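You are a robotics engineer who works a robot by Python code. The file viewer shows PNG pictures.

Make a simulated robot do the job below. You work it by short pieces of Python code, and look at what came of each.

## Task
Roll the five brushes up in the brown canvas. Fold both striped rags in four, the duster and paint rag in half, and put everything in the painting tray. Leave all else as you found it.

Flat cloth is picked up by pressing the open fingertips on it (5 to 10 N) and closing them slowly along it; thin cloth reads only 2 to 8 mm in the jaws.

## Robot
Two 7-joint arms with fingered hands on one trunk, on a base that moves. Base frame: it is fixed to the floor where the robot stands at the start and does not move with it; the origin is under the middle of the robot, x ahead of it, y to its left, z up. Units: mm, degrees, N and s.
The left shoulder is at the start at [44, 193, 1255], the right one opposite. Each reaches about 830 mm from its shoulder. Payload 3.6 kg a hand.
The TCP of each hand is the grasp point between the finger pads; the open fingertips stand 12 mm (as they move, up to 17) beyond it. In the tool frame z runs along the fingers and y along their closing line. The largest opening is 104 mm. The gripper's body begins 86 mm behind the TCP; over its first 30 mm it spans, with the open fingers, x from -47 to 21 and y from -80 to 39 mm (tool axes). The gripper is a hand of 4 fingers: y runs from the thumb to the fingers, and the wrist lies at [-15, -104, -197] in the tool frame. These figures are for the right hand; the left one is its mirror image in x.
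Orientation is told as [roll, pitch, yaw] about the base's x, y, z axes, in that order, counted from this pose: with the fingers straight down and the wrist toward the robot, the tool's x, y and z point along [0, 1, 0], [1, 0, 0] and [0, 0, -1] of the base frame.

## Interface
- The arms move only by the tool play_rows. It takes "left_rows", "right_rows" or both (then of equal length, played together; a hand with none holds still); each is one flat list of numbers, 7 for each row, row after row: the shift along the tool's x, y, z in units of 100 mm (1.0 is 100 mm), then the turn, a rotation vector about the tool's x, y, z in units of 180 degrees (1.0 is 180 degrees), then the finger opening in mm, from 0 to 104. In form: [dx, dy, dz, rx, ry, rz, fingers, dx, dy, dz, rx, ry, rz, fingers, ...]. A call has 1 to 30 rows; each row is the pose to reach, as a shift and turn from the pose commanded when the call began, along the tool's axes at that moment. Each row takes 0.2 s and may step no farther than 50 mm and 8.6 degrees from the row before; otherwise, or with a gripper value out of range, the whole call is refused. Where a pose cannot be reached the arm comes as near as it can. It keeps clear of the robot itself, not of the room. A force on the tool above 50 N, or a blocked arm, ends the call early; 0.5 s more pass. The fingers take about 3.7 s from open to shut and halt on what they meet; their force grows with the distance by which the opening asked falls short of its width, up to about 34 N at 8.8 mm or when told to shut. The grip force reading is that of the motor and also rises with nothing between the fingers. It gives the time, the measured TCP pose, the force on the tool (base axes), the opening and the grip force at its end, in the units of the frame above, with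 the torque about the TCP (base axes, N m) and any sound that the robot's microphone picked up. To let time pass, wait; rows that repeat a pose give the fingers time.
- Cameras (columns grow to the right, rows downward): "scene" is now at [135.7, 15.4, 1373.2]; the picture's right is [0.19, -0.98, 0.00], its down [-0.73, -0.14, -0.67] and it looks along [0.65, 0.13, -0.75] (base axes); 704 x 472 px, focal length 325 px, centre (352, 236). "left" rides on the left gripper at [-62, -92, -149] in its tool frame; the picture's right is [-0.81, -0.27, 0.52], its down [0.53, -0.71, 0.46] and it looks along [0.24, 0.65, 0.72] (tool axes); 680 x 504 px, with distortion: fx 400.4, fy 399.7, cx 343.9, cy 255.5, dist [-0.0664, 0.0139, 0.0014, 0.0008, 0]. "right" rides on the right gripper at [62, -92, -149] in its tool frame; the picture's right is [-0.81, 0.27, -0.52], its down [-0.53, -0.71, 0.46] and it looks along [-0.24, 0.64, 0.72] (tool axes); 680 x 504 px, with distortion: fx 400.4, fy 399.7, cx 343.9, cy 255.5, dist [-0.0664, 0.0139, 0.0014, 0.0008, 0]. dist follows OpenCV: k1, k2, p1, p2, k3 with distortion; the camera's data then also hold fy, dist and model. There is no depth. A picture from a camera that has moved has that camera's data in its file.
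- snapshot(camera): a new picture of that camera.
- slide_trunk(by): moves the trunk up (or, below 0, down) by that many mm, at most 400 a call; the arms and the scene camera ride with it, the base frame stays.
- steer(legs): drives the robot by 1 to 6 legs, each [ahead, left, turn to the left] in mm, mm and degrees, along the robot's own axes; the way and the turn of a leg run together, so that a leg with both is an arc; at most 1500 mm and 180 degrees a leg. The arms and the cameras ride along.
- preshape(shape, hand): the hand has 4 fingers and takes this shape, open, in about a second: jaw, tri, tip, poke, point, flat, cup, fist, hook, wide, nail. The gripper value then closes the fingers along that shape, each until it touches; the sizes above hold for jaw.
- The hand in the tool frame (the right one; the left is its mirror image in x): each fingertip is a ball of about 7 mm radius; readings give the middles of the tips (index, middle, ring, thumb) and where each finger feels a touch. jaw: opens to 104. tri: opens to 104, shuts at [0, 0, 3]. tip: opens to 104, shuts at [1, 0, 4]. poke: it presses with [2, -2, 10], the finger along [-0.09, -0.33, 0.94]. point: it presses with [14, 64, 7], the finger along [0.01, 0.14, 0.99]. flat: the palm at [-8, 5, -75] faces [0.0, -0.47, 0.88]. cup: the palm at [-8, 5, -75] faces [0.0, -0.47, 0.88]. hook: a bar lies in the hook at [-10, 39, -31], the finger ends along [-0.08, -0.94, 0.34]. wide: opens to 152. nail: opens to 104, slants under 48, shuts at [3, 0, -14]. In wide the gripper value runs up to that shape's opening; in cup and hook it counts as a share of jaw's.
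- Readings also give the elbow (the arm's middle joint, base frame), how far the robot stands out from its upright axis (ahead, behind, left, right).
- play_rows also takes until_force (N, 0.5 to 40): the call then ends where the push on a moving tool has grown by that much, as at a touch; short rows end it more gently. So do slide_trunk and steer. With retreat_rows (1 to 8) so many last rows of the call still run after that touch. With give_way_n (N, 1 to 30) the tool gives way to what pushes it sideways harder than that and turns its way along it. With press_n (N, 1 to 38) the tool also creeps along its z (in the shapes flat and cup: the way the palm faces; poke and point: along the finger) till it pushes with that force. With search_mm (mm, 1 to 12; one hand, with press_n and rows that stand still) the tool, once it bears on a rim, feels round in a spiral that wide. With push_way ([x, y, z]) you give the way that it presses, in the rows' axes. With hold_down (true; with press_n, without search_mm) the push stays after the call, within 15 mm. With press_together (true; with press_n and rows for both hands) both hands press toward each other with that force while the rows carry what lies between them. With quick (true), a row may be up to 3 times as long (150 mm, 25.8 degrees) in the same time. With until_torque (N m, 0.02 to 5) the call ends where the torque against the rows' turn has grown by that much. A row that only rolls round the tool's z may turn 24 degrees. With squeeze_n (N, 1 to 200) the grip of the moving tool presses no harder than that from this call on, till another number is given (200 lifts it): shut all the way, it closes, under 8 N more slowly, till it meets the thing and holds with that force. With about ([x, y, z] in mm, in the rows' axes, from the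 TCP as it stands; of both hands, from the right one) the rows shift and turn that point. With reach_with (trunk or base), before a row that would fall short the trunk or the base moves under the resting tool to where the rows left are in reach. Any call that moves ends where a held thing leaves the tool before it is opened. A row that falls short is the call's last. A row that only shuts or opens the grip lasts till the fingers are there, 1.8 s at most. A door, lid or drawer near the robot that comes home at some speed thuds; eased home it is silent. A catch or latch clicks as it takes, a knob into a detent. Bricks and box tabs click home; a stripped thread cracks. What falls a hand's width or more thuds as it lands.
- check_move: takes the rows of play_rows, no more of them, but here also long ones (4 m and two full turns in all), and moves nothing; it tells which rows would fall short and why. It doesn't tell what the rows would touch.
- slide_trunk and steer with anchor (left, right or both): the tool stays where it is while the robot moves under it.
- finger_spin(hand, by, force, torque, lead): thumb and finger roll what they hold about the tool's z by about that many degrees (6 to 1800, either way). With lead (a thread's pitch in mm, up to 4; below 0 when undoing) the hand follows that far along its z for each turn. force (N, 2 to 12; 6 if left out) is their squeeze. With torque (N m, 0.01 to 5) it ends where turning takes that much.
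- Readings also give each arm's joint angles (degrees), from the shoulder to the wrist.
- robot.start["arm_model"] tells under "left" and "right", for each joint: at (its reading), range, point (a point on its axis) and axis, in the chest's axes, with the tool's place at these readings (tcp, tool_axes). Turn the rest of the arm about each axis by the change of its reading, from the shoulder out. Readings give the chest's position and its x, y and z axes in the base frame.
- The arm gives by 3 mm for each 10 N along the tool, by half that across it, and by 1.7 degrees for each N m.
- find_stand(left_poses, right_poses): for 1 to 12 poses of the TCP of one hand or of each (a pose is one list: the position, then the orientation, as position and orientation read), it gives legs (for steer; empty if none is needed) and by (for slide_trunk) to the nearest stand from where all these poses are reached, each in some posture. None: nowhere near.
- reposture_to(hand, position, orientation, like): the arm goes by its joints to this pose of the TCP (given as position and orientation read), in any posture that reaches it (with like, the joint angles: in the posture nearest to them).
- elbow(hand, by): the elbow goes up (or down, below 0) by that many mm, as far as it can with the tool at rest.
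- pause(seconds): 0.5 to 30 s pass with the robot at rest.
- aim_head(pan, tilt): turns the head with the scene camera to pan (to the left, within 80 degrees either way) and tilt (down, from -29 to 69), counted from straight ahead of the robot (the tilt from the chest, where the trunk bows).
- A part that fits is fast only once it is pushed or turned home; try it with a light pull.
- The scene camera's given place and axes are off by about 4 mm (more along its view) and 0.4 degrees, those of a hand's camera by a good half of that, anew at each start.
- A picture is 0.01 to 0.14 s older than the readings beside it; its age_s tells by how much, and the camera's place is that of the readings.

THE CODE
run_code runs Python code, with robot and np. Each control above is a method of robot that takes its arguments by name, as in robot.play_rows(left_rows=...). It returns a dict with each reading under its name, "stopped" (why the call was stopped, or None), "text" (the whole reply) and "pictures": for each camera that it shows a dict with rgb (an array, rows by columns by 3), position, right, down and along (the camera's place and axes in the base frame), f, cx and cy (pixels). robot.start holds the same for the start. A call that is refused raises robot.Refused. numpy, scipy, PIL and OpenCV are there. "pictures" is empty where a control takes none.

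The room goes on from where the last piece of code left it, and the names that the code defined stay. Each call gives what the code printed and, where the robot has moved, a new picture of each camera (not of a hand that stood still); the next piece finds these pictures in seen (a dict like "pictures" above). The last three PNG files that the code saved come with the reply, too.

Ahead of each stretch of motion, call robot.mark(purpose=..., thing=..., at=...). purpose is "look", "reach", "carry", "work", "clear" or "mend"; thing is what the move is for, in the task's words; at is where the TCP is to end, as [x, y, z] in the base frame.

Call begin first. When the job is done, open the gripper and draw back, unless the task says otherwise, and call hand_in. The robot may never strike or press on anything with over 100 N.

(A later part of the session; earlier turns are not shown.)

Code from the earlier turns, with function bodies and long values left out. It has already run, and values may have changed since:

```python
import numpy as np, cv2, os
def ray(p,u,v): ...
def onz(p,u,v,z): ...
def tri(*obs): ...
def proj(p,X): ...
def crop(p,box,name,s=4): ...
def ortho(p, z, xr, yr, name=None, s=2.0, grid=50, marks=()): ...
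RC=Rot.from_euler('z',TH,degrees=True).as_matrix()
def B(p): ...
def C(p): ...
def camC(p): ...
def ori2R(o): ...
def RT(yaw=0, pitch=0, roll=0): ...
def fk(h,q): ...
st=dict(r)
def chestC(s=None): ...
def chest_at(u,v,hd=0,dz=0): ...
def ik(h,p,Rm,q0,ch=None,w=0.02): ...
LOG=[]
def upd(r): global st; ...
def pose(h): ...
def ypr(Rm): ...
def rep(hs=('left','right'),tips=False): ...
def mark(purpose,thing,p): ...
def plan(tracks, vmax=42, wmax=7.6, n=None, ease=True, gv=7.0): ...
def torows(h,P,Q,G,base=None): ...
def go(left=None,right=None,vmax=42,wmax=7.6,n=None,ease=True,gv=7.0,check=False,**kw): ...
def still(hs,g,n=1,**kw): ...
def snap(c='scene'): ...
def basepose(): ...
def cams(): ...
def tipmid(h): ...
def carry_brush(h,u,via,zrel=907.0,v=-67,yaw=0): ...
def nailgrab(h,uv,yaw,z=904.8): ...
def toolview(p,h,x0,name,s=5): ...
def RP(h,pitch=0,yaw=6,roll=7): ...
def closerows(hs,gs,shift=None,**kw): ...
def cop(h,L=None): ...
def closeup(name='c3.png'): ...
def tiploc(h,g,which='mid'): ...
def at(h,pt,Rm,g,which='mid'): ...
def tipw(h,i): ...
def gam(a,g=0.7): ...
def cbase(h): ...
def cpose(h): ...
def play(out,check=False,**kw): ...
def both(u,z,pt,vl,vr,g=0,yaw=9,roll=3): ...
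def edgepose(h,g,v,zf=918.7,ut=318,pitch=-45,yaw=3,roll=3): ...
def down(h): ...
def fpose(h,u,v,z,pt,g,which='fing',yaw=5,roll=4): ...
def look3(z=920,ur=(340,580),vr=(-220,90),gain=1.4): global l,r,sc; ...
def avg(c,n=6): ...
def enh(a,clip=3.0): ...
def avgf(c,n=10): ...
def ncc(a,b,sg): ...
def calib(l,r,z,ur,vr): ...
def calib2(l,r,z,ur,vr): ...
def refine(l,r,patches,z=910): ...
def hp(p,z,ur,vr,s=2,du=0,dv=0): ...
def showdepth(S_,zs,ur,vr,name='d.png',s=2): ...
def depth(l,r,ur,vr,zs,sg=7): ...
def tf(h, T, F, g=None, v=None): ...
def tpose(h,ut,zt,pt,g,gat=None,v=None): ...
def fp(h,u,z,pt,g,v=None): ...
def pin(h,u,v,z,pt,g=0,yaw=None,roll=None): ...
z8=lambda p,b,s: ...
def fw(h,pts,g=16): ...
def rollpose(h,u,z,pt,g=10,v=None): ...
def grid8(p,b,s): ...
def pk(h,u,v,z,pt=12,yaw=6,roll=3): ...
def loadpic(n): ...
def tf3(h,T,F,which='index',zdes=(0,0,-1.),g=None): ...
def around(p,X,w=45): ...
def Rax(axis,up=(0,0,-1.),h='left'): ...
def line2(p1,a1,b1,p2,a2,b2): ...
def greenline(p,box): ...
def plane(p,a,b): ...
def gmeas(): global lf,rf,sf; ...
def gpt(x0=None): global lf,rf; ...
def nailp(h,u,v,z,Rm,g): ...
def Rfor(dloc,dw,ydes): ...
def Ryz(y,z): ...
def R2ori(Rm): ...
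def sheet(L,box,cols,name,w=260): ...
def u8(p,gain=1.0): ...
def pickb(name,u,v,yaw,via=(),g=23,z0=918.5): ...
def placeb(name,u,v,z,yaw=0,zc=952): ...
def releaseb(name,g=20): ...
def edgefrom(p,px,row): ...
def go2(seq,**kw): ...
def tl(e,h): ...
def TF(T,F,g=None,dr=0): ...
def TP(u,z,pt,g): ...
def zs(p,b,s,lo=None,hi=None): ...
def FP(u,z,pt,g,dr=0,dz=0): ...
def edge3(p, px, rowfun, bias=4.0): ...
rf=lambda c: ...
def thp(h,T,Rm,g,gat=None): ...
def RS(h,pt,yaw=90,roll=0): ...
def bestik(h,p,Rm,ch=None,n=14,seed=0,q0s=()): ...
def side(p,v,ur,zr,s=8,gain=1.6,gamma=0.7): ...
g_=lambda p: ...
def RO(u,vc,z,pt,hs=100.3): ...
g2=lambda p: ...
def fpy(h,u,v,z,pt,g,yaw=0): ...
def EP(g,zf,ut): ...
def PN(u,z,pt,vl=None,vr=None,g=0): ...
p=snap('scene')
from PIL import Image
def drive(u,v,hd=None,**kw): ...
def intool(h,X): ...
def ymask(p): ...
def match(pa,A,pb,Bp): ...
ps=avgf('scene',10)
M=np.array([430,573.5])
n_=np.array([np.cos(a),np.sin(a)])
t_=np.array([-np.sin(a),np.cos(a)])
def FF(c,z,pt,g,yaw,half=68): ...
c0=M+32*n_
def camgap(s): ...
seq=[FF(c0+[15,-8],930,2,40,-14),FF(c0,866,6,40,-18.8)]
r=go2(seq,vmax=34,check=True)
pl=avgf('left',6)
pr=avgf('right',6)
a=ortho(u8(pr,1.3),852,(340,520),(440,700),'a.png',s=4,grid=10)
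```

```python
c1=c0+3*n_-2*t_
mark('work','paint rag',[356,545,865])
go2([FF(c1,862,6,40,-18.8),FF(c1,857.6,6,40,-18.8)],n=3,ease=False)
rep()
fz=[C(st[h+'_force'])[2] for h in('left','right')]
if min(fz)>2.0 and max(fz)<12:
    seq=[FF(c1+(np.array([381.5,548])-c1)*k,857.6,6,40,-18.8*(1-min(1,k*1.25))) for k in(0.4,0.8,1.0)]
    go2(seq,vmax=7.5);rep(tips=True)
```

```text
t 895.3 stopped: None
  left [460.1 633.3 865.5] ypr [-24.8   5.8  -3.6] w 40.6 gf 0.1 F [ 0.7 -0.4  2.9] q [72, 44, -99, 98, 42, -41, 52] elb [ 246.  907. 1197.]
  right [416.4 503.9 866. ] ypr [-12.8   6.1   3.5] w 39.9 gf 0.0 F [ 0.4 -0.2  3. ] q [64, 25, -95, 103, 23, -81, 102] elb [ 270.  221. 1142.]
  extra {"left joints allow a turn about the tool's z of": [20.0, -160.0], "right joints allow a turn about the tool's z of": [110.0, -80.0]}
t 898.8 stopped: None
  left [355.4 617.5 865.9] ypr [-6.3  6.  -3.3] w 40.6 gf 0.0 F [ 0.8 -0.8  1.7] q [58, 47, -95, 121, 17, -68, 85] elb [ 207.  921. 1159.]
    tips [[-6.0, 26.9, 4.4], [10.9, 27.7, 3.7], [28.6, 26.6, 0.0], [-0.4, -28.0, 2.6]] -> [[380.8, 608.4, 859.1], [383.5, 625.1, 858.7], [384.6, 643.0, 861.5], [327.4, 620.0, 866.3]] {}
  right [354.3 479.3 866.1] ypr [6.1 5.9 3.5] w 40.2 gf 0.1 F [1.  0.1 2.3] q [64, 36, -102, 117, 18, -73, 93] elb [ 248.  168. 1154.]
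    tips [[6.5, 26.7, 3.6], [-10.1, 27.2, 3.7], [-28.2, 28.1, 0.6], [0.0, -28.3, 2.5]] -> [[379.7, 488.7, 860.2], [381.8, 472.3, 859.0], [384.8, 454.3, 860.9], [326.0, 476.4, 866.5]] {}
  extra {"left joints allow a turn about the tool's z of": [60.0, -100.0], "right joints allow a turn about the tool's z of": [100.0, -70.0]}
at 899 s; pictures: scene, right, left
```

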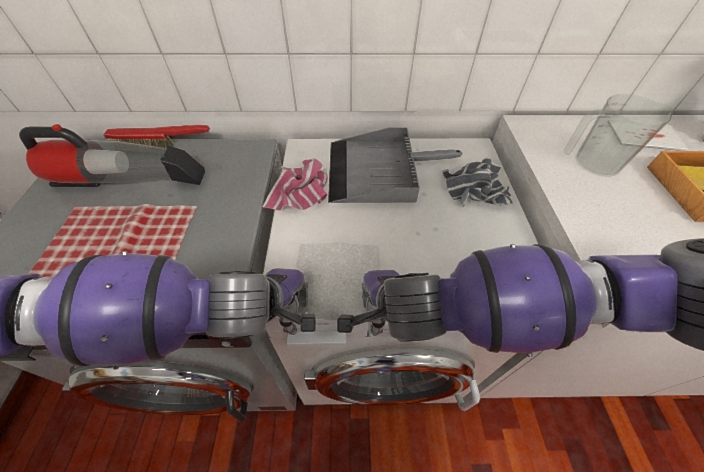

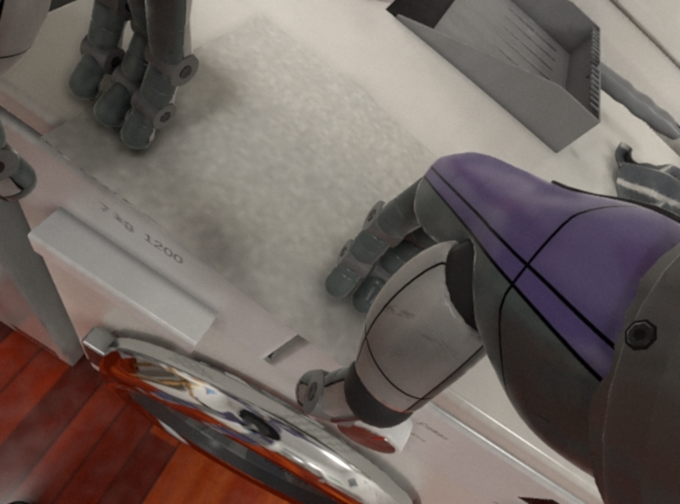

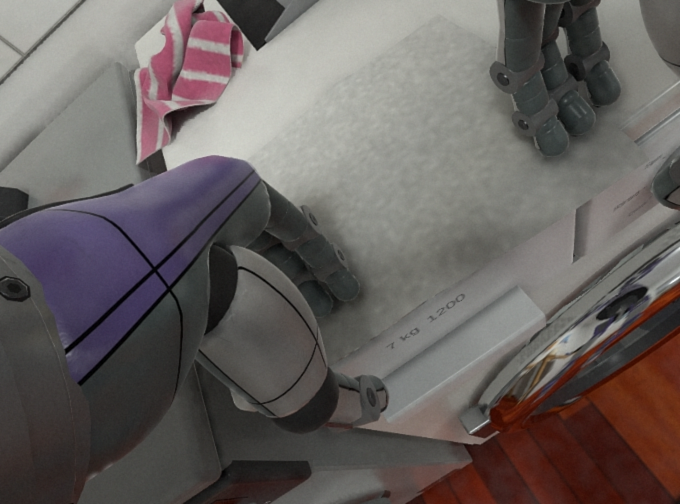

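```python
pl=avgf('left',8);pr=avgf('right',8)
a=ortho(u8(pr,1.5),852,(325,440),(430,670),'a.png',s=4.5,grid=10);b=ortho(u8(pl,1.5),852,(325,440),(430,670),'b.png',s=4.5,grid=10)
ps=avgf('scene',8);ortho(u8(ps,1.0),853,(330,560),(420,680),'c.png',s=3,grid=50);None
```

```text
at 899 s; pictures: a.png, b.png, c.png
```

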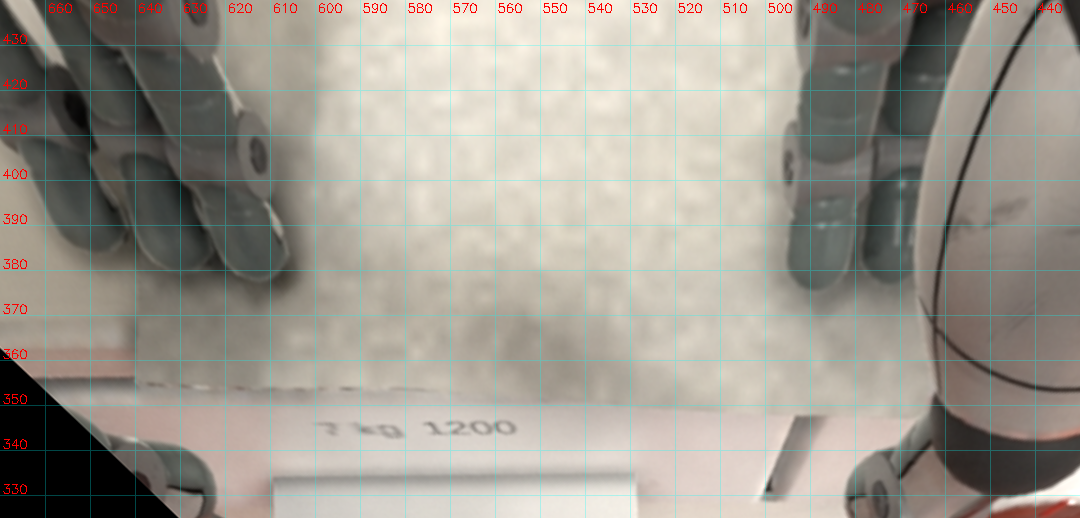

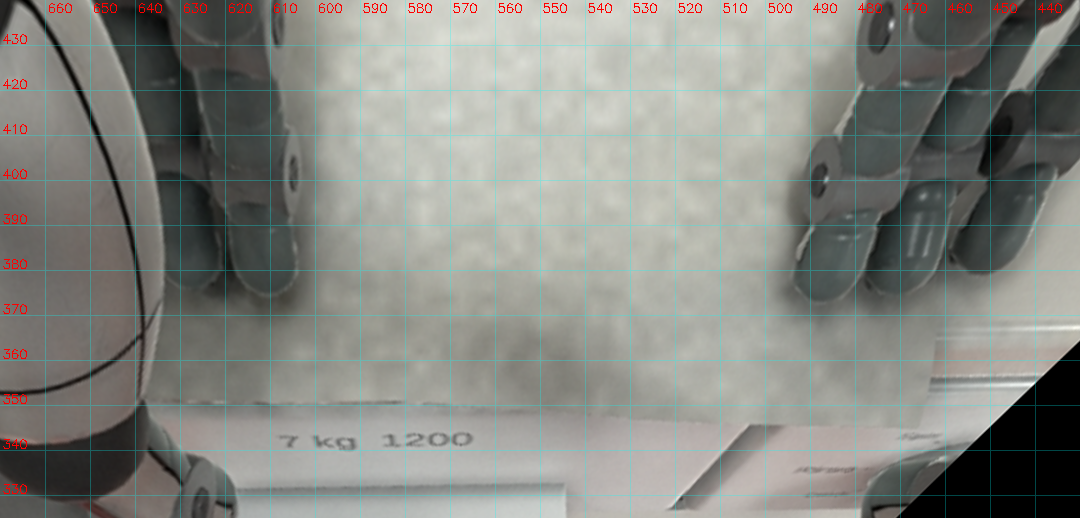

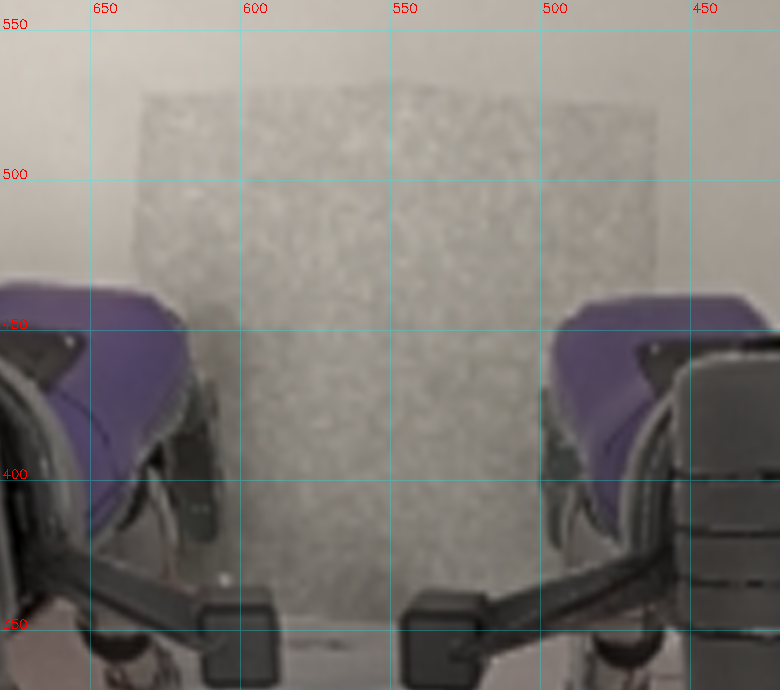

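```python
VL,VR=617.5,479.5;YR=[5,2]
mark('reach','paint rag',[357,548,860])
seq=[FP(379,857.8,-12,40,dr=2.5),FP(378.5,858,-32,36,dr=3),EP(26,858,353.5),EP(17,858.5,356.5)]
r=go2(seq,vmax=20,wmax=6.5,gv=5,check=True)
if 'every row' in r['text']:
    go2(seq,vmax=20,wmax=6.5,gv=5);rep(tips=True)
    pl=avgf('left',4);pr=avgf('right',4)
    Image.fromarray(np.hstack([z8(pr,(0,40,170,230),4),z8(pl,(510,40,680,230),4)])).save('a.png')
```

```text
12 rows; every row is in reach
left fingertips at the last pose, as now bent (base frame): [[183.0, 697.0, 867.0], [179.0, 714.0, 868.0], [173.0, 730.0, 871.0], [143.0, 695.0, 829.0]]
right fingertips at the last pose, as now bent (base frame): [[220.0, 583.0, 867.0], [226.0, 568.0, 867.0], [231.0, 550.0, 871.0], [186.0, 560.0, 829.0]]
t 901.7 stopped: None
  left [365.  616.6 851.2] ypr [ -6.8 -44.7   2.7] w 16.8 gf 4.8 F [ 0.8 -0.5  0.7] q [37, 39, -104, 104, -62, -83, 116] elb [ 147.  888. 1079.]
    tips [[-6.2, 11.5, 3.3], [11.0, 14.7, 3.0], [28.0, 11.9, 1.6], [-1.7, -9.8, 0.7]] -> [[374.9, 609.4, 856.7], [378.4, 626.2, 859.8], [376.9, 643.5, 859.4], [358.4, 615.7, 843.8]] {'left_touch': [None, None, None, [0.8, -5.8, 6.1]]}
  right [365.5 480.2 850.9] ypr [  6.9 -44.7  -2.4] w 18.2 gf 0.1 F [0.8 0.2 2.2] q [46, 27, -116, 100, -53, -93, 116] elb [ 195.  207. 1074.]
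    tips [[5.9, 14.3, 4.0], [-10.4, 15.7, 3.2], [-26.3, 12.9, 0.4], [0.3, -9.6, 0.4]] -> [[377.9, 487.5, 857.9], [379.8, 471.3, 860.0], [377.3, 455.1, 860.5], [359.0, 479.7, 843.9]] {}
  extra {"left joints allow a turn about the tool's z of": [290.0, -130.0], "right joints allow a turn about the tool's z of": [110.0, -300.0]}
at 902 s; pictures: scene, right, left, a.png
```

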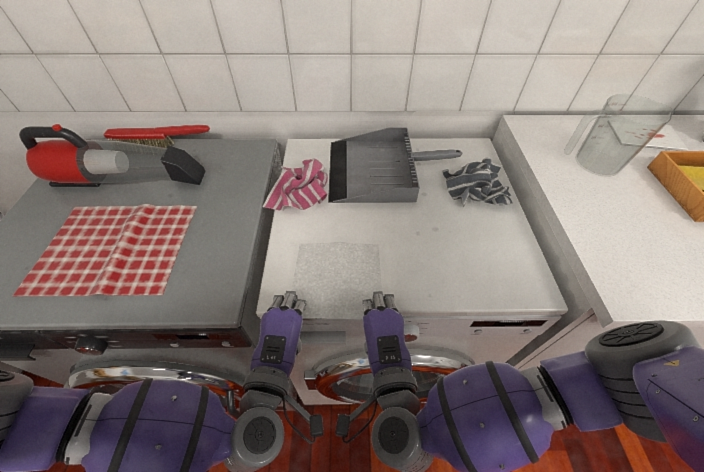

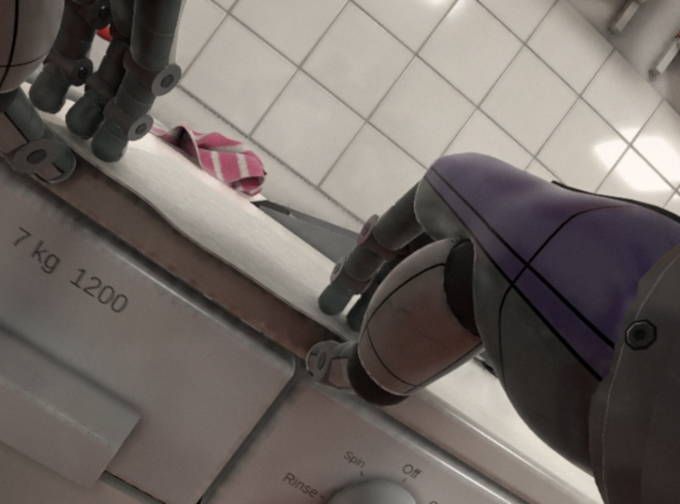

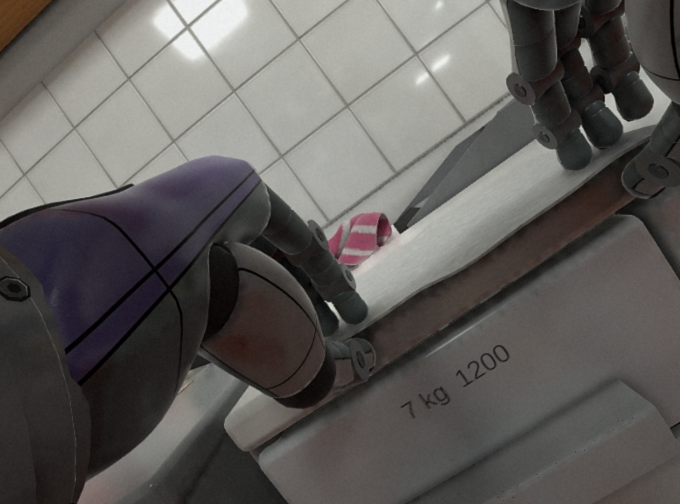

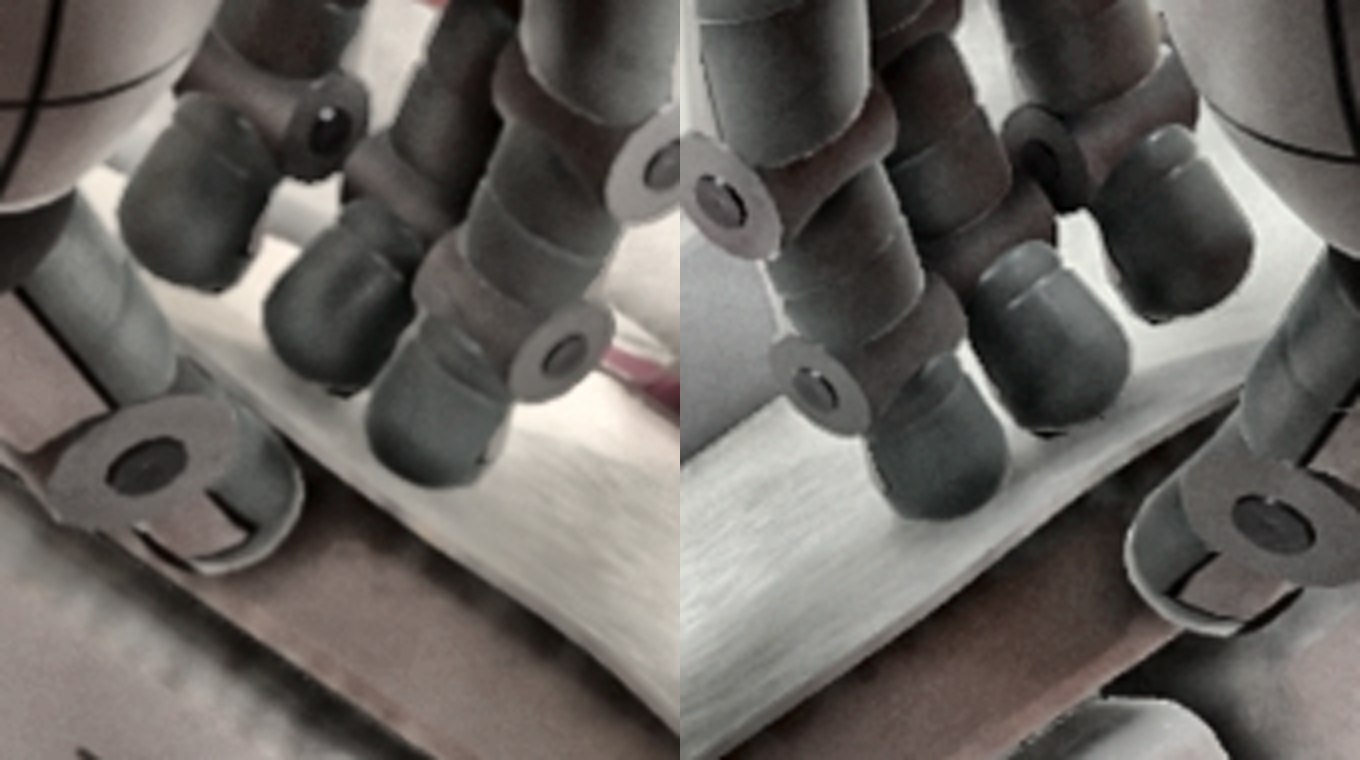

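```python
go2([EP(0,862.5,354)],n=4,squeeze_n=20)
still(['left','right'],0,3);rep(tips=True)
pl=avgf('left',4);pr=avgf('right',4)
Image.fromarray(np.hstack([z8(pr,(0,40,170,230),4),z8(pl,(510,40,680,230),4)])).save('a.png')
```

```text
t 904.4 stopped: None
  left [357.3 617.6 860.4] ypr [ -6.9 -44.7   2.8] w 0.0 gf 20.2 F [ 1.5 -0.9  1. ] q [36, 41, -104, 107, -63, -84, 114] elb [ 144.  894. 1082.]
    tips [[-6.8, 4.0, 4.3], [12.4, 0.2, 5.1], [27.6, 0.0, -0.3], [-0.4, -4.2, 4.5]] -> [[362.6, 610.3, 859.9], [362.1, 629.8, 857.4], [359.4, 645.1, 861.6], [357.5, 617.4, 854.2]] {}
  right [357.5 479.  861.2] ypr [  6.9 -44.6  -3.1] w 0.0 gf 19.4 F [0.3 0.3 0. ] q [46, 28, -116, 104, -53, -95, 114] elb [ 193.  203. 1074.]
    tips [[6.5, 6.5, 4.0], [-11.9, -1.4, 4.1], [-28.8, 0.4, 0.2], [0.3, -0.5, 2.8]] -> [[364.3, 486.1, 862.7], [360.3, 467.2, 857.8], [360.2, 450.4, 862.4], [359.0, 479.3, 858.8]] {}
  extra {'left_mean force': [1.63, 0.09, 0.96], 'right_mean force': [0.09, 0.11, 0.93], "left joints allow a turn about the tool's z of": [290.0, -130.0], "right joints allow a turn about the tool's z of": [110.0, -290.0]}
at 904 s; pictures: scene, right, left, a.png
```

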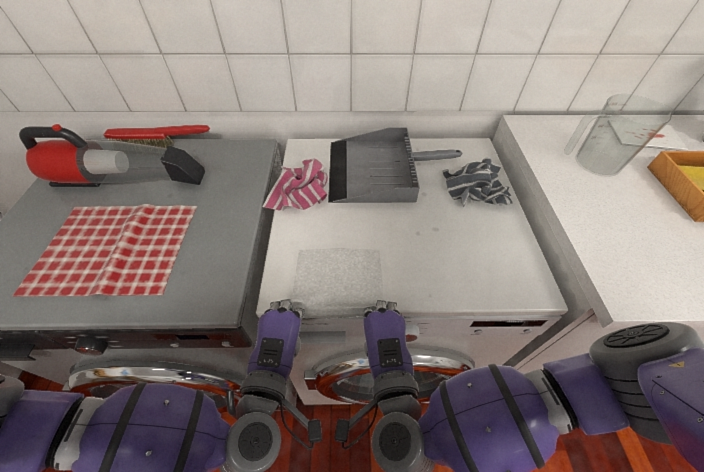

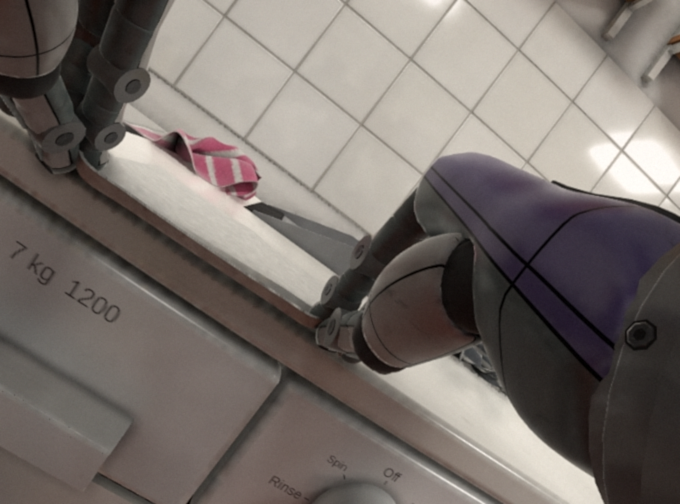

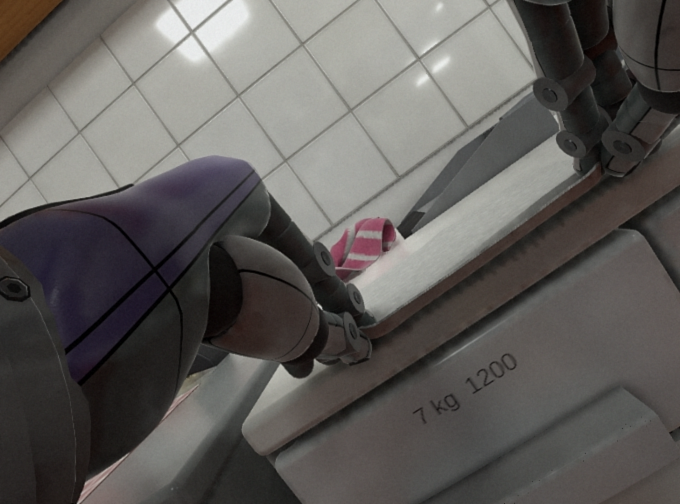

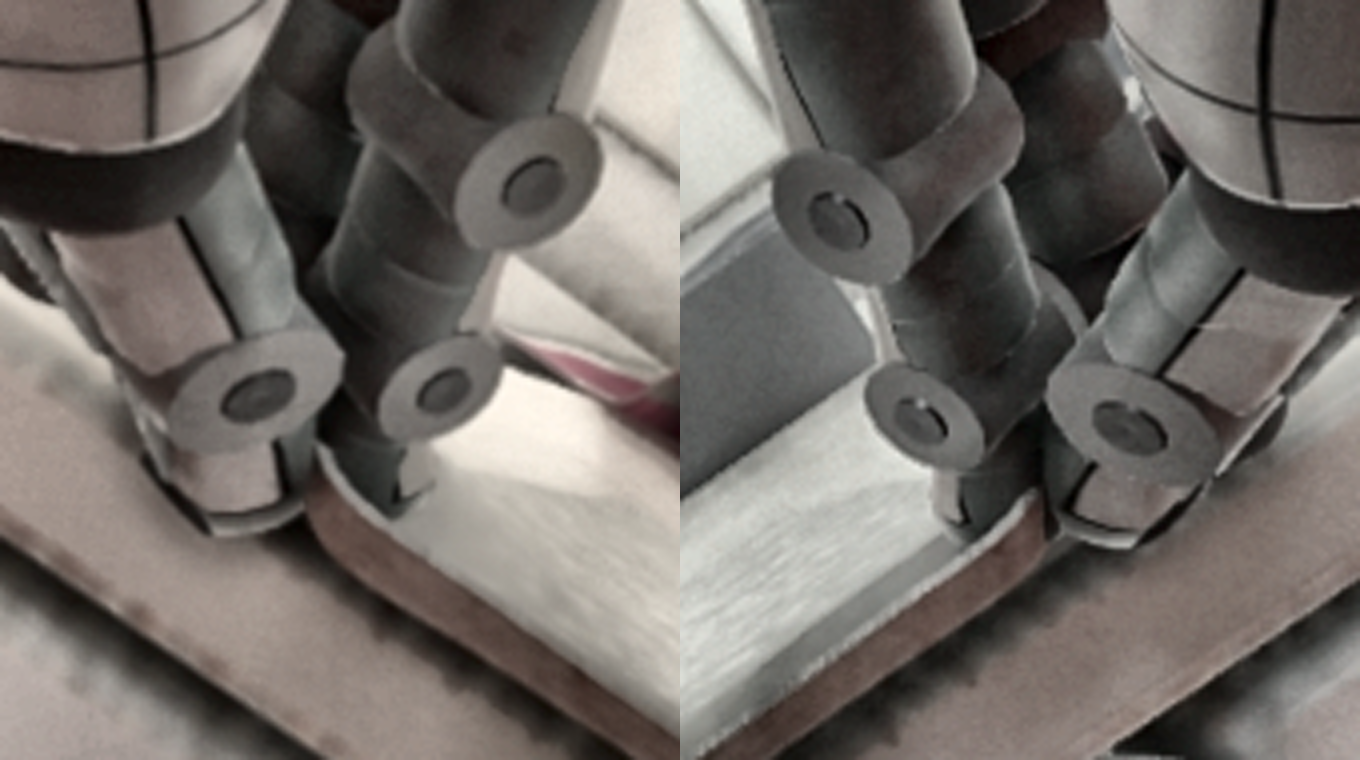

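```python
mark('carry','paint rag',[488,548,1152])
VL,VR=616,481
seq=[PN(362,885,-44),PN(395,965,-34),PN(445,1060,-24),PN(488,1150,-18)]
r=go2(seq,vmax=26,check=True)
if 'every row' in r['text']:
    go2(seq,vmax=26);rep()
```

```text
14 rows; every row is in reach
left fingertips at the last pose, as now bent (base frame): [[283.0, 729.0, 1150.0], [276.0, 748.0, 1148.0], [271.0, 762.0, 1153.0], [274.0, 734.0, 1148.0]]
right fingertips at the last pose, as now bent (base frame): [[321.0, 616.0, 1150.0], [322.0, 596.0, 1149.0], [328.0, 581.0, 1153.0], [318.0, 607.0, 1151.0]]
t 907.7 stopped: None
  left [ 487.1  615.6 1153.3] ypr [ -5.3 -17.9  -0.3] w 0.0 gf 19.1 F [ 1.1 -1.9  1. ] q [81, 47, -72, 130, 32, -85, 72] elb [ 255.  920. 1252.]
  right [ 486.5  482.1 1153.4] ypr [  5.3 -18.2   0.5] w 0.0 gf 19.9 F [ 0.3  1.  -0.1] q [86, 36, -77, 126, 31, -90, 78] elb [ 292.  167. 1260.]
  extra {"left joints allow a turn about the tool's z of": [240.0, -40.0], "right joints allow a turn about the tool's z of": [40.0, -240.0]}
at 908 s; pictures: scene, right, left
```

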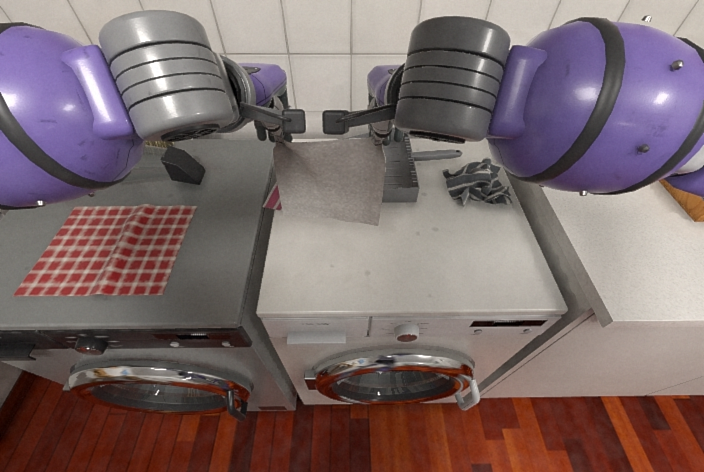

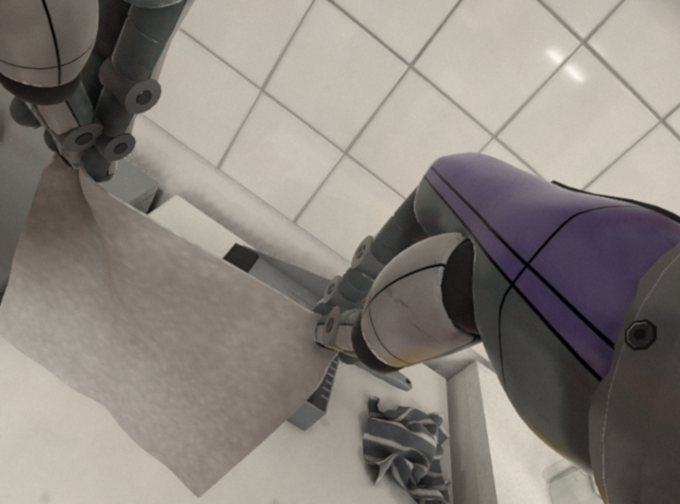

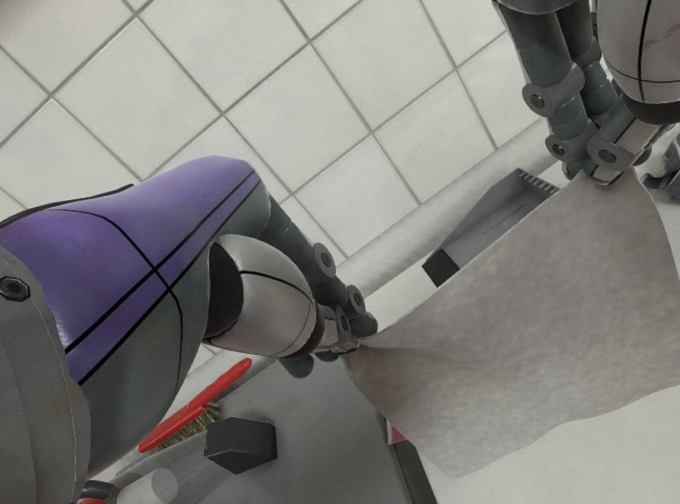

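```python
rep(tips=True)
pl=avgf('left',6);pr=avgf('right',6);ps=avgf('scene',6)
Image.fromarray(np.hstack([z8(pr,(0,80,170,250),4),z8(pl,(510,80,680,250),4)])).save('a.png')
Image.fromarray(np.hstack([z8(pl,(270,260,440,430),4),z8(pr,(260,250,430,420),4)])).save('b.png')
print(tri((ps,282,210),(pl,453,481)),tri((ps,378,225),(pr,199,497)))
```

```text
t 907.7 stopped: None
  left [ 487.1  615.6 1153.3] ypr [ -5.3 -17.9  -0.3] w 0.0 gf 19.1 F [ 1.1 -1.9  1. ] q [81, 47, -72, 130, 32, -85, 72] elb [ 255.  920. 1252.]
    tips [[-7.2, 2.2, 3.9], [14.0, 3.2, 6.0], [27.6, 0.0, -0.3], [2.2, 1.5, 1.3]] -> [[489.7, 608.1, 1150.3], [493.3, 629.1, 1148.5], [489.6, 643.1, 1153.4], [489.2, 617.7, 1152.5]] {}
  right [ 486.5  482.1 1153.4] ypr [  5.3 -18.2   0.5] w 0.0 gf 19.9 F [ 0.3  1.  -0.1] q [86, 36, -77, 126, 31, -90, 78] elb [ 292.  167. 1260.]
    tips [[6.3, 8.2, 5.7], [-10.3, -2.8, 3.0], [-28.8, 0.4, 0.2], [2.2, -0.9, 2.3]] -> [[495.4, 489.3, 1150.6], [485.8, 471.7, 1149.6], [489.7, 453.5, 1153.1], [486.2, 484.3, 1151.0]] {}
  extra {"left joints allow a turn about the tool's z of": [240.0, -40.0], "right joints allow a turn about the tool's z of": [40.0, -240.0]}
(array([ 470. ,  633.1, 1024.5]), [2.0, 2.0]) (array([473.6, 473.3, 981.1]), [0.7, 0.7])
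at 910 s; pictures: a.png, b.png
```

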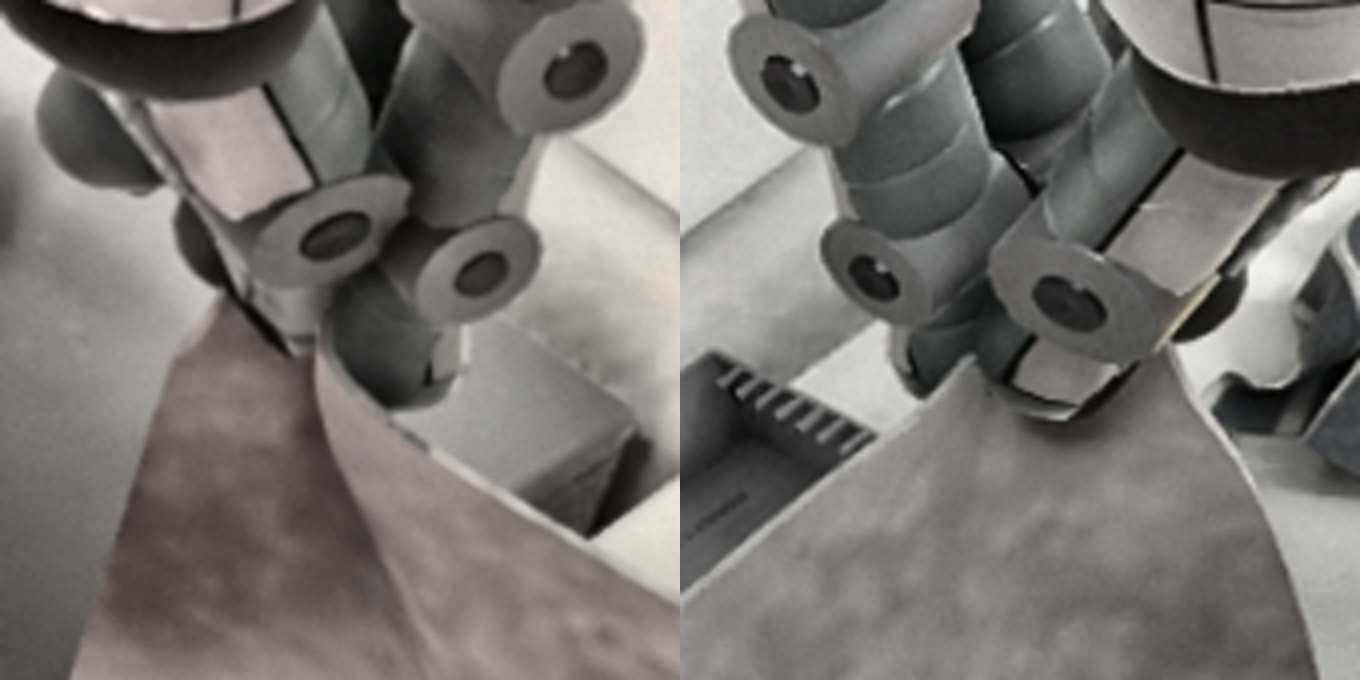

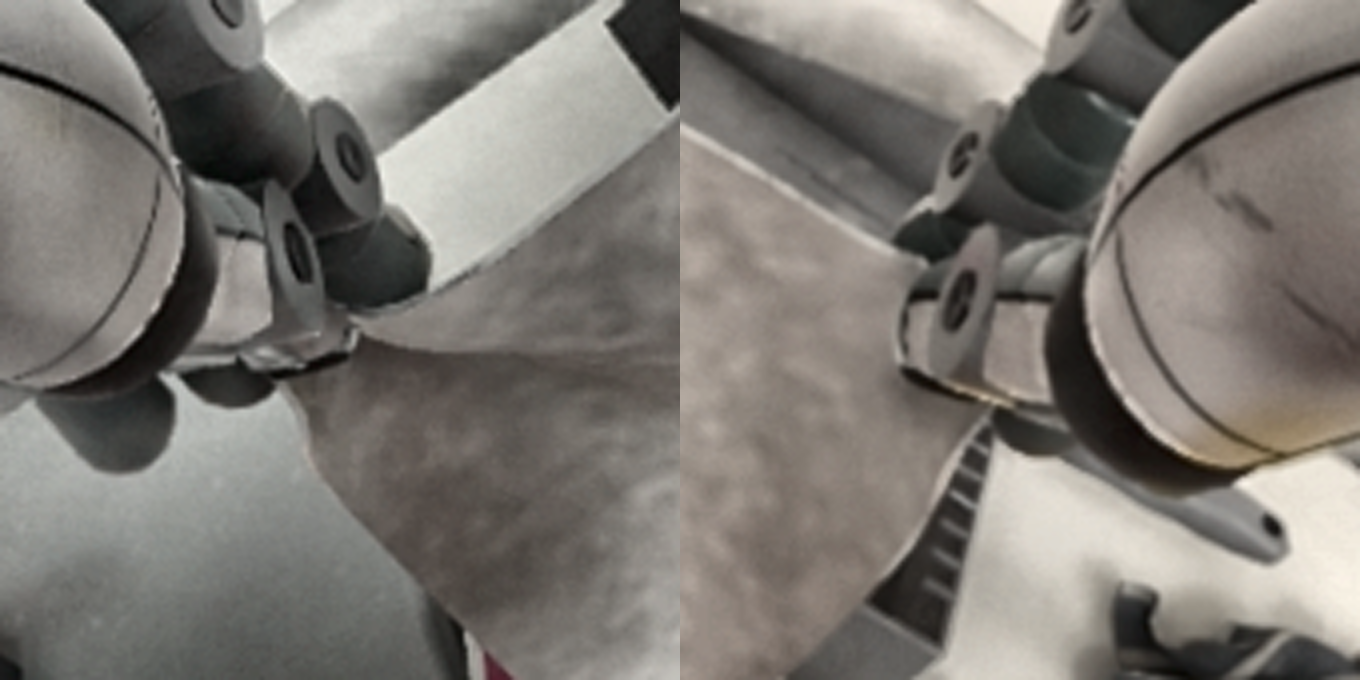

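```python
pl=avgf('left',6);pr=avgf('right',6);ps=avgf('scene',6)
Image.fromarray(grid8(ps,(250,110,410,240),7)).save('a.png')
Image.fromarray(grid8(pl,(330,150,680,504),3)).save('b.png')
Image.fromarray(grid8(pr,(0,150,350,504),3)).save('c.png')
```

```text
at 910 s; pictures: a.png, b.png, c.png
```

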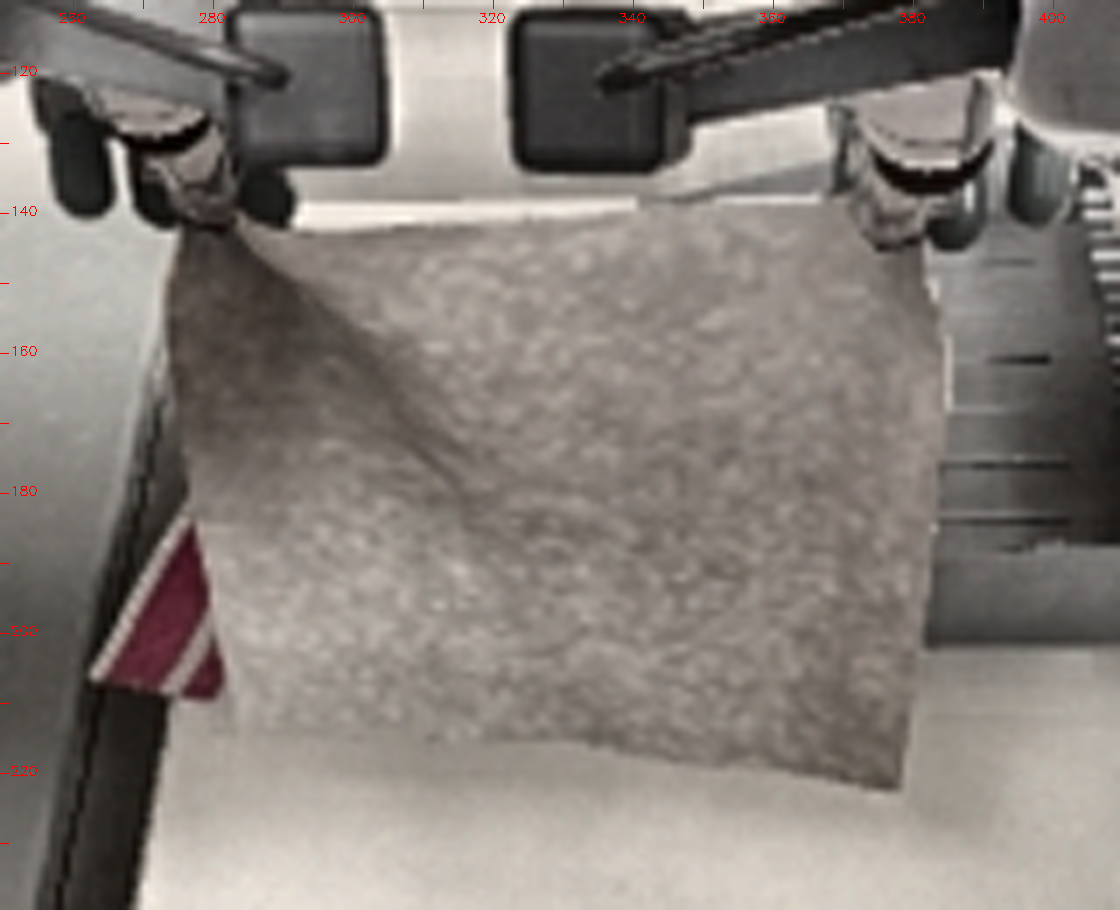

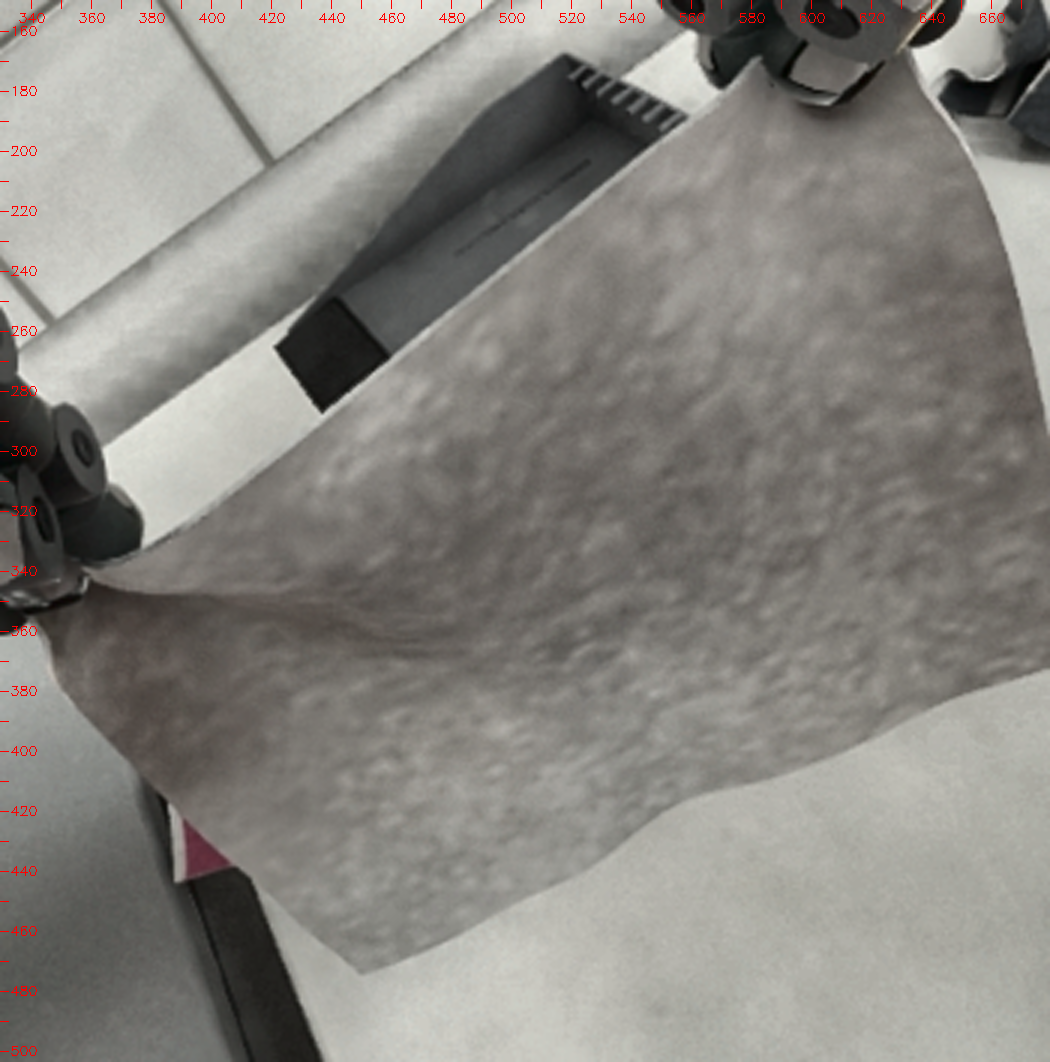

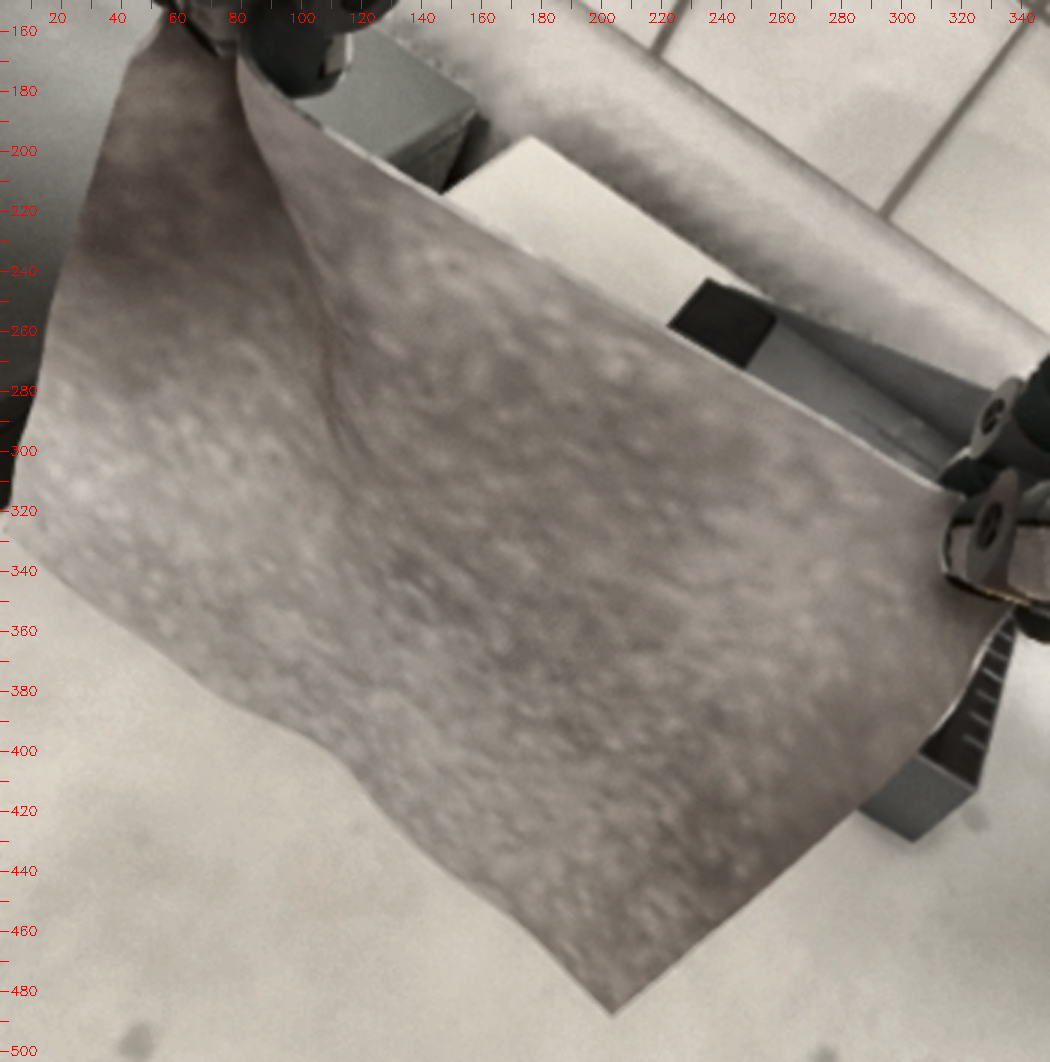

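```python
print(tri((ps,283,215),(pl,450,474),(pr,0,327)),tri((ps,378,222.5),(pr,204,488)),tri((pl,555,418),(pr,110,401)))
mark('carry','paint rag',[595,-390,1152])
drive(126,-412,0);rep()
pl=avgf('left',4);pr=avgf('right',4);ps=avgf('scene',6)
```

```text
(array([499.7, 644.5, 979.9]), [0.7, 2.1, 2.4]) (array([480.7, 472.7, 979.5]), [0.5, 0.5]) (array([497.6, 558.9, 978.4]), [1.7, 1.7])
[105.98550154150807, -933.3928451959523, -0.1] None (np.float64(104.8), np.float64(-418.7), -1.9)
t 918.0 stopped: None
  left [ 576.1 -339.8 1153. ] ypr [ -7.4 -18.   -0.3] w 0.0 gf 19.9 F [ 0.4 -2.   1. ] q [81, 47, -72, 130, 32, -85, 72] elb [ 355.  -26. 1251.]
  right [ 570.8 -473.1 1153.1] ypr [  3.1 -18.3   0.6] w 0.0 gf 20.0 F [ 0.5  0.7 -0.1] q [86, 36, -77, 126, 30, -90, 78] elb [ 365. -780. 1259.]
at 918 s; pictures: scene, right, left
```

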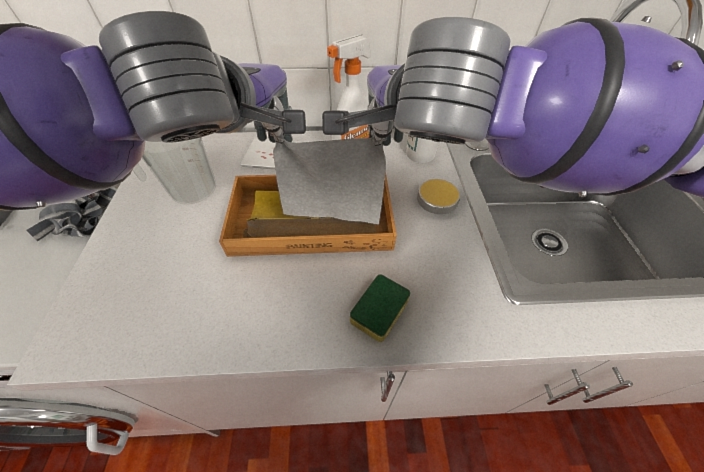

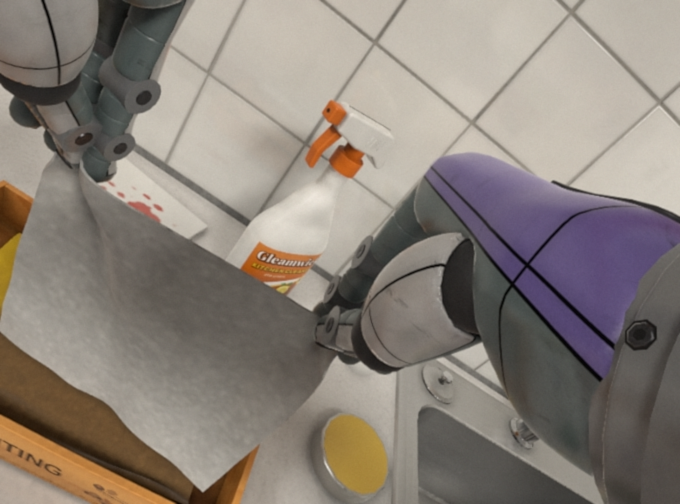

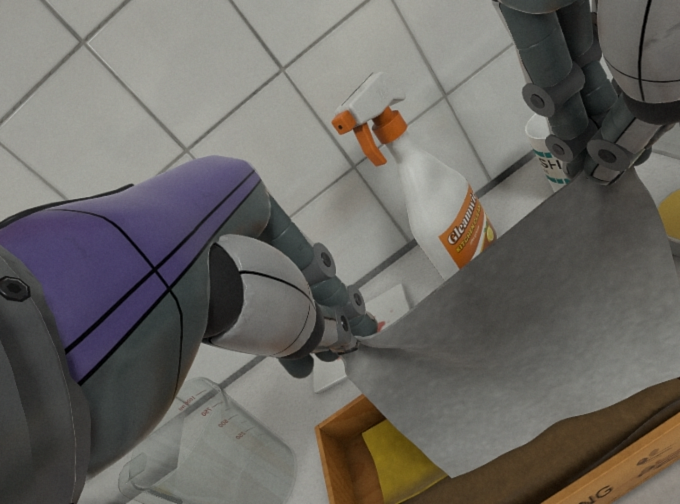

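```python
VL,VR=-330,-464
def PA(u,z,pt,d=0,g=0,dz=0): return dict(left=pin('left',u-d,VL,z+dz,pt,g),right=pin('right',u+d,VR,z-dz,pt,g))
mark('work','paint rag',[688,-397,1016])
seq=[PA(606,1136,-17,5),PA(614,1116,-15,5),PA(617,1099,-15,4,dz=2),PA(633,1081,-15,2,dz=2),PA(663,1046,-15,0,dz=2),PA(688,1013,-18,0,dz=1)]
r=go2(seq,vmax=11,check=True)
if 'every row' in r['text']:
    go2(seq,vmax=11);rep()
ps=avgf('scene',8);pl=avgf('left',6);pr=avgf('right',6)
Image.fromarray(grid8(ps,(210,130,410,270),6)).save('a.png')
Image.fromarray(np.hstack([side(pl,-305,(600,730),(900,1040),s=5),side(pr,-476,(600,730),(900,1040),s=5)])).save('b.png')
```

```text
20 rows; every row is in reach
left fingertips at the last pose, as now bent (base frame): [[759.0, -111.0, 1014.0], [756.0, -90.0, 1012.0], [748.0, -77.0, 1017.0], [756.0, -101.0, 1015.0]]
right fingertips at the last pose, as now bent (base frame): [[802.0, -223.0, 1012.0], [798.0, -244.0, 1011.0], [806.0, -258.0, 1015.0], [795.0, -231.0, 1013.0]]
t 923.0 stopped: None
  left [ 686.7 -329.3 1016.9] ypr [ -5.3 -17.9  -0.3] w 0.0 gf 20.1 F [ 0.6 -2.1  1. ] q [70, 38, -77, 98, 18, -60, 69] elb [ 362.  -63. 1192.]
  right [ 686.6 -463.  1014.6] ypr [  5.5 -17.8   0.2] w 0.0 gf 20.4 F [ 0.2  1.2 -0.1] q [75, 27, -84, 92, 18, -61, 73] elb [ 371. -735. 1199.]
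  extra {"left joints allow a turn about the tool's z of": [40.0, -140.0], "right joints allow a turn about the tool's z of": [40.0, -40.0]}
at 923 s; pictures: scene, right, left, a.png, b.png
```

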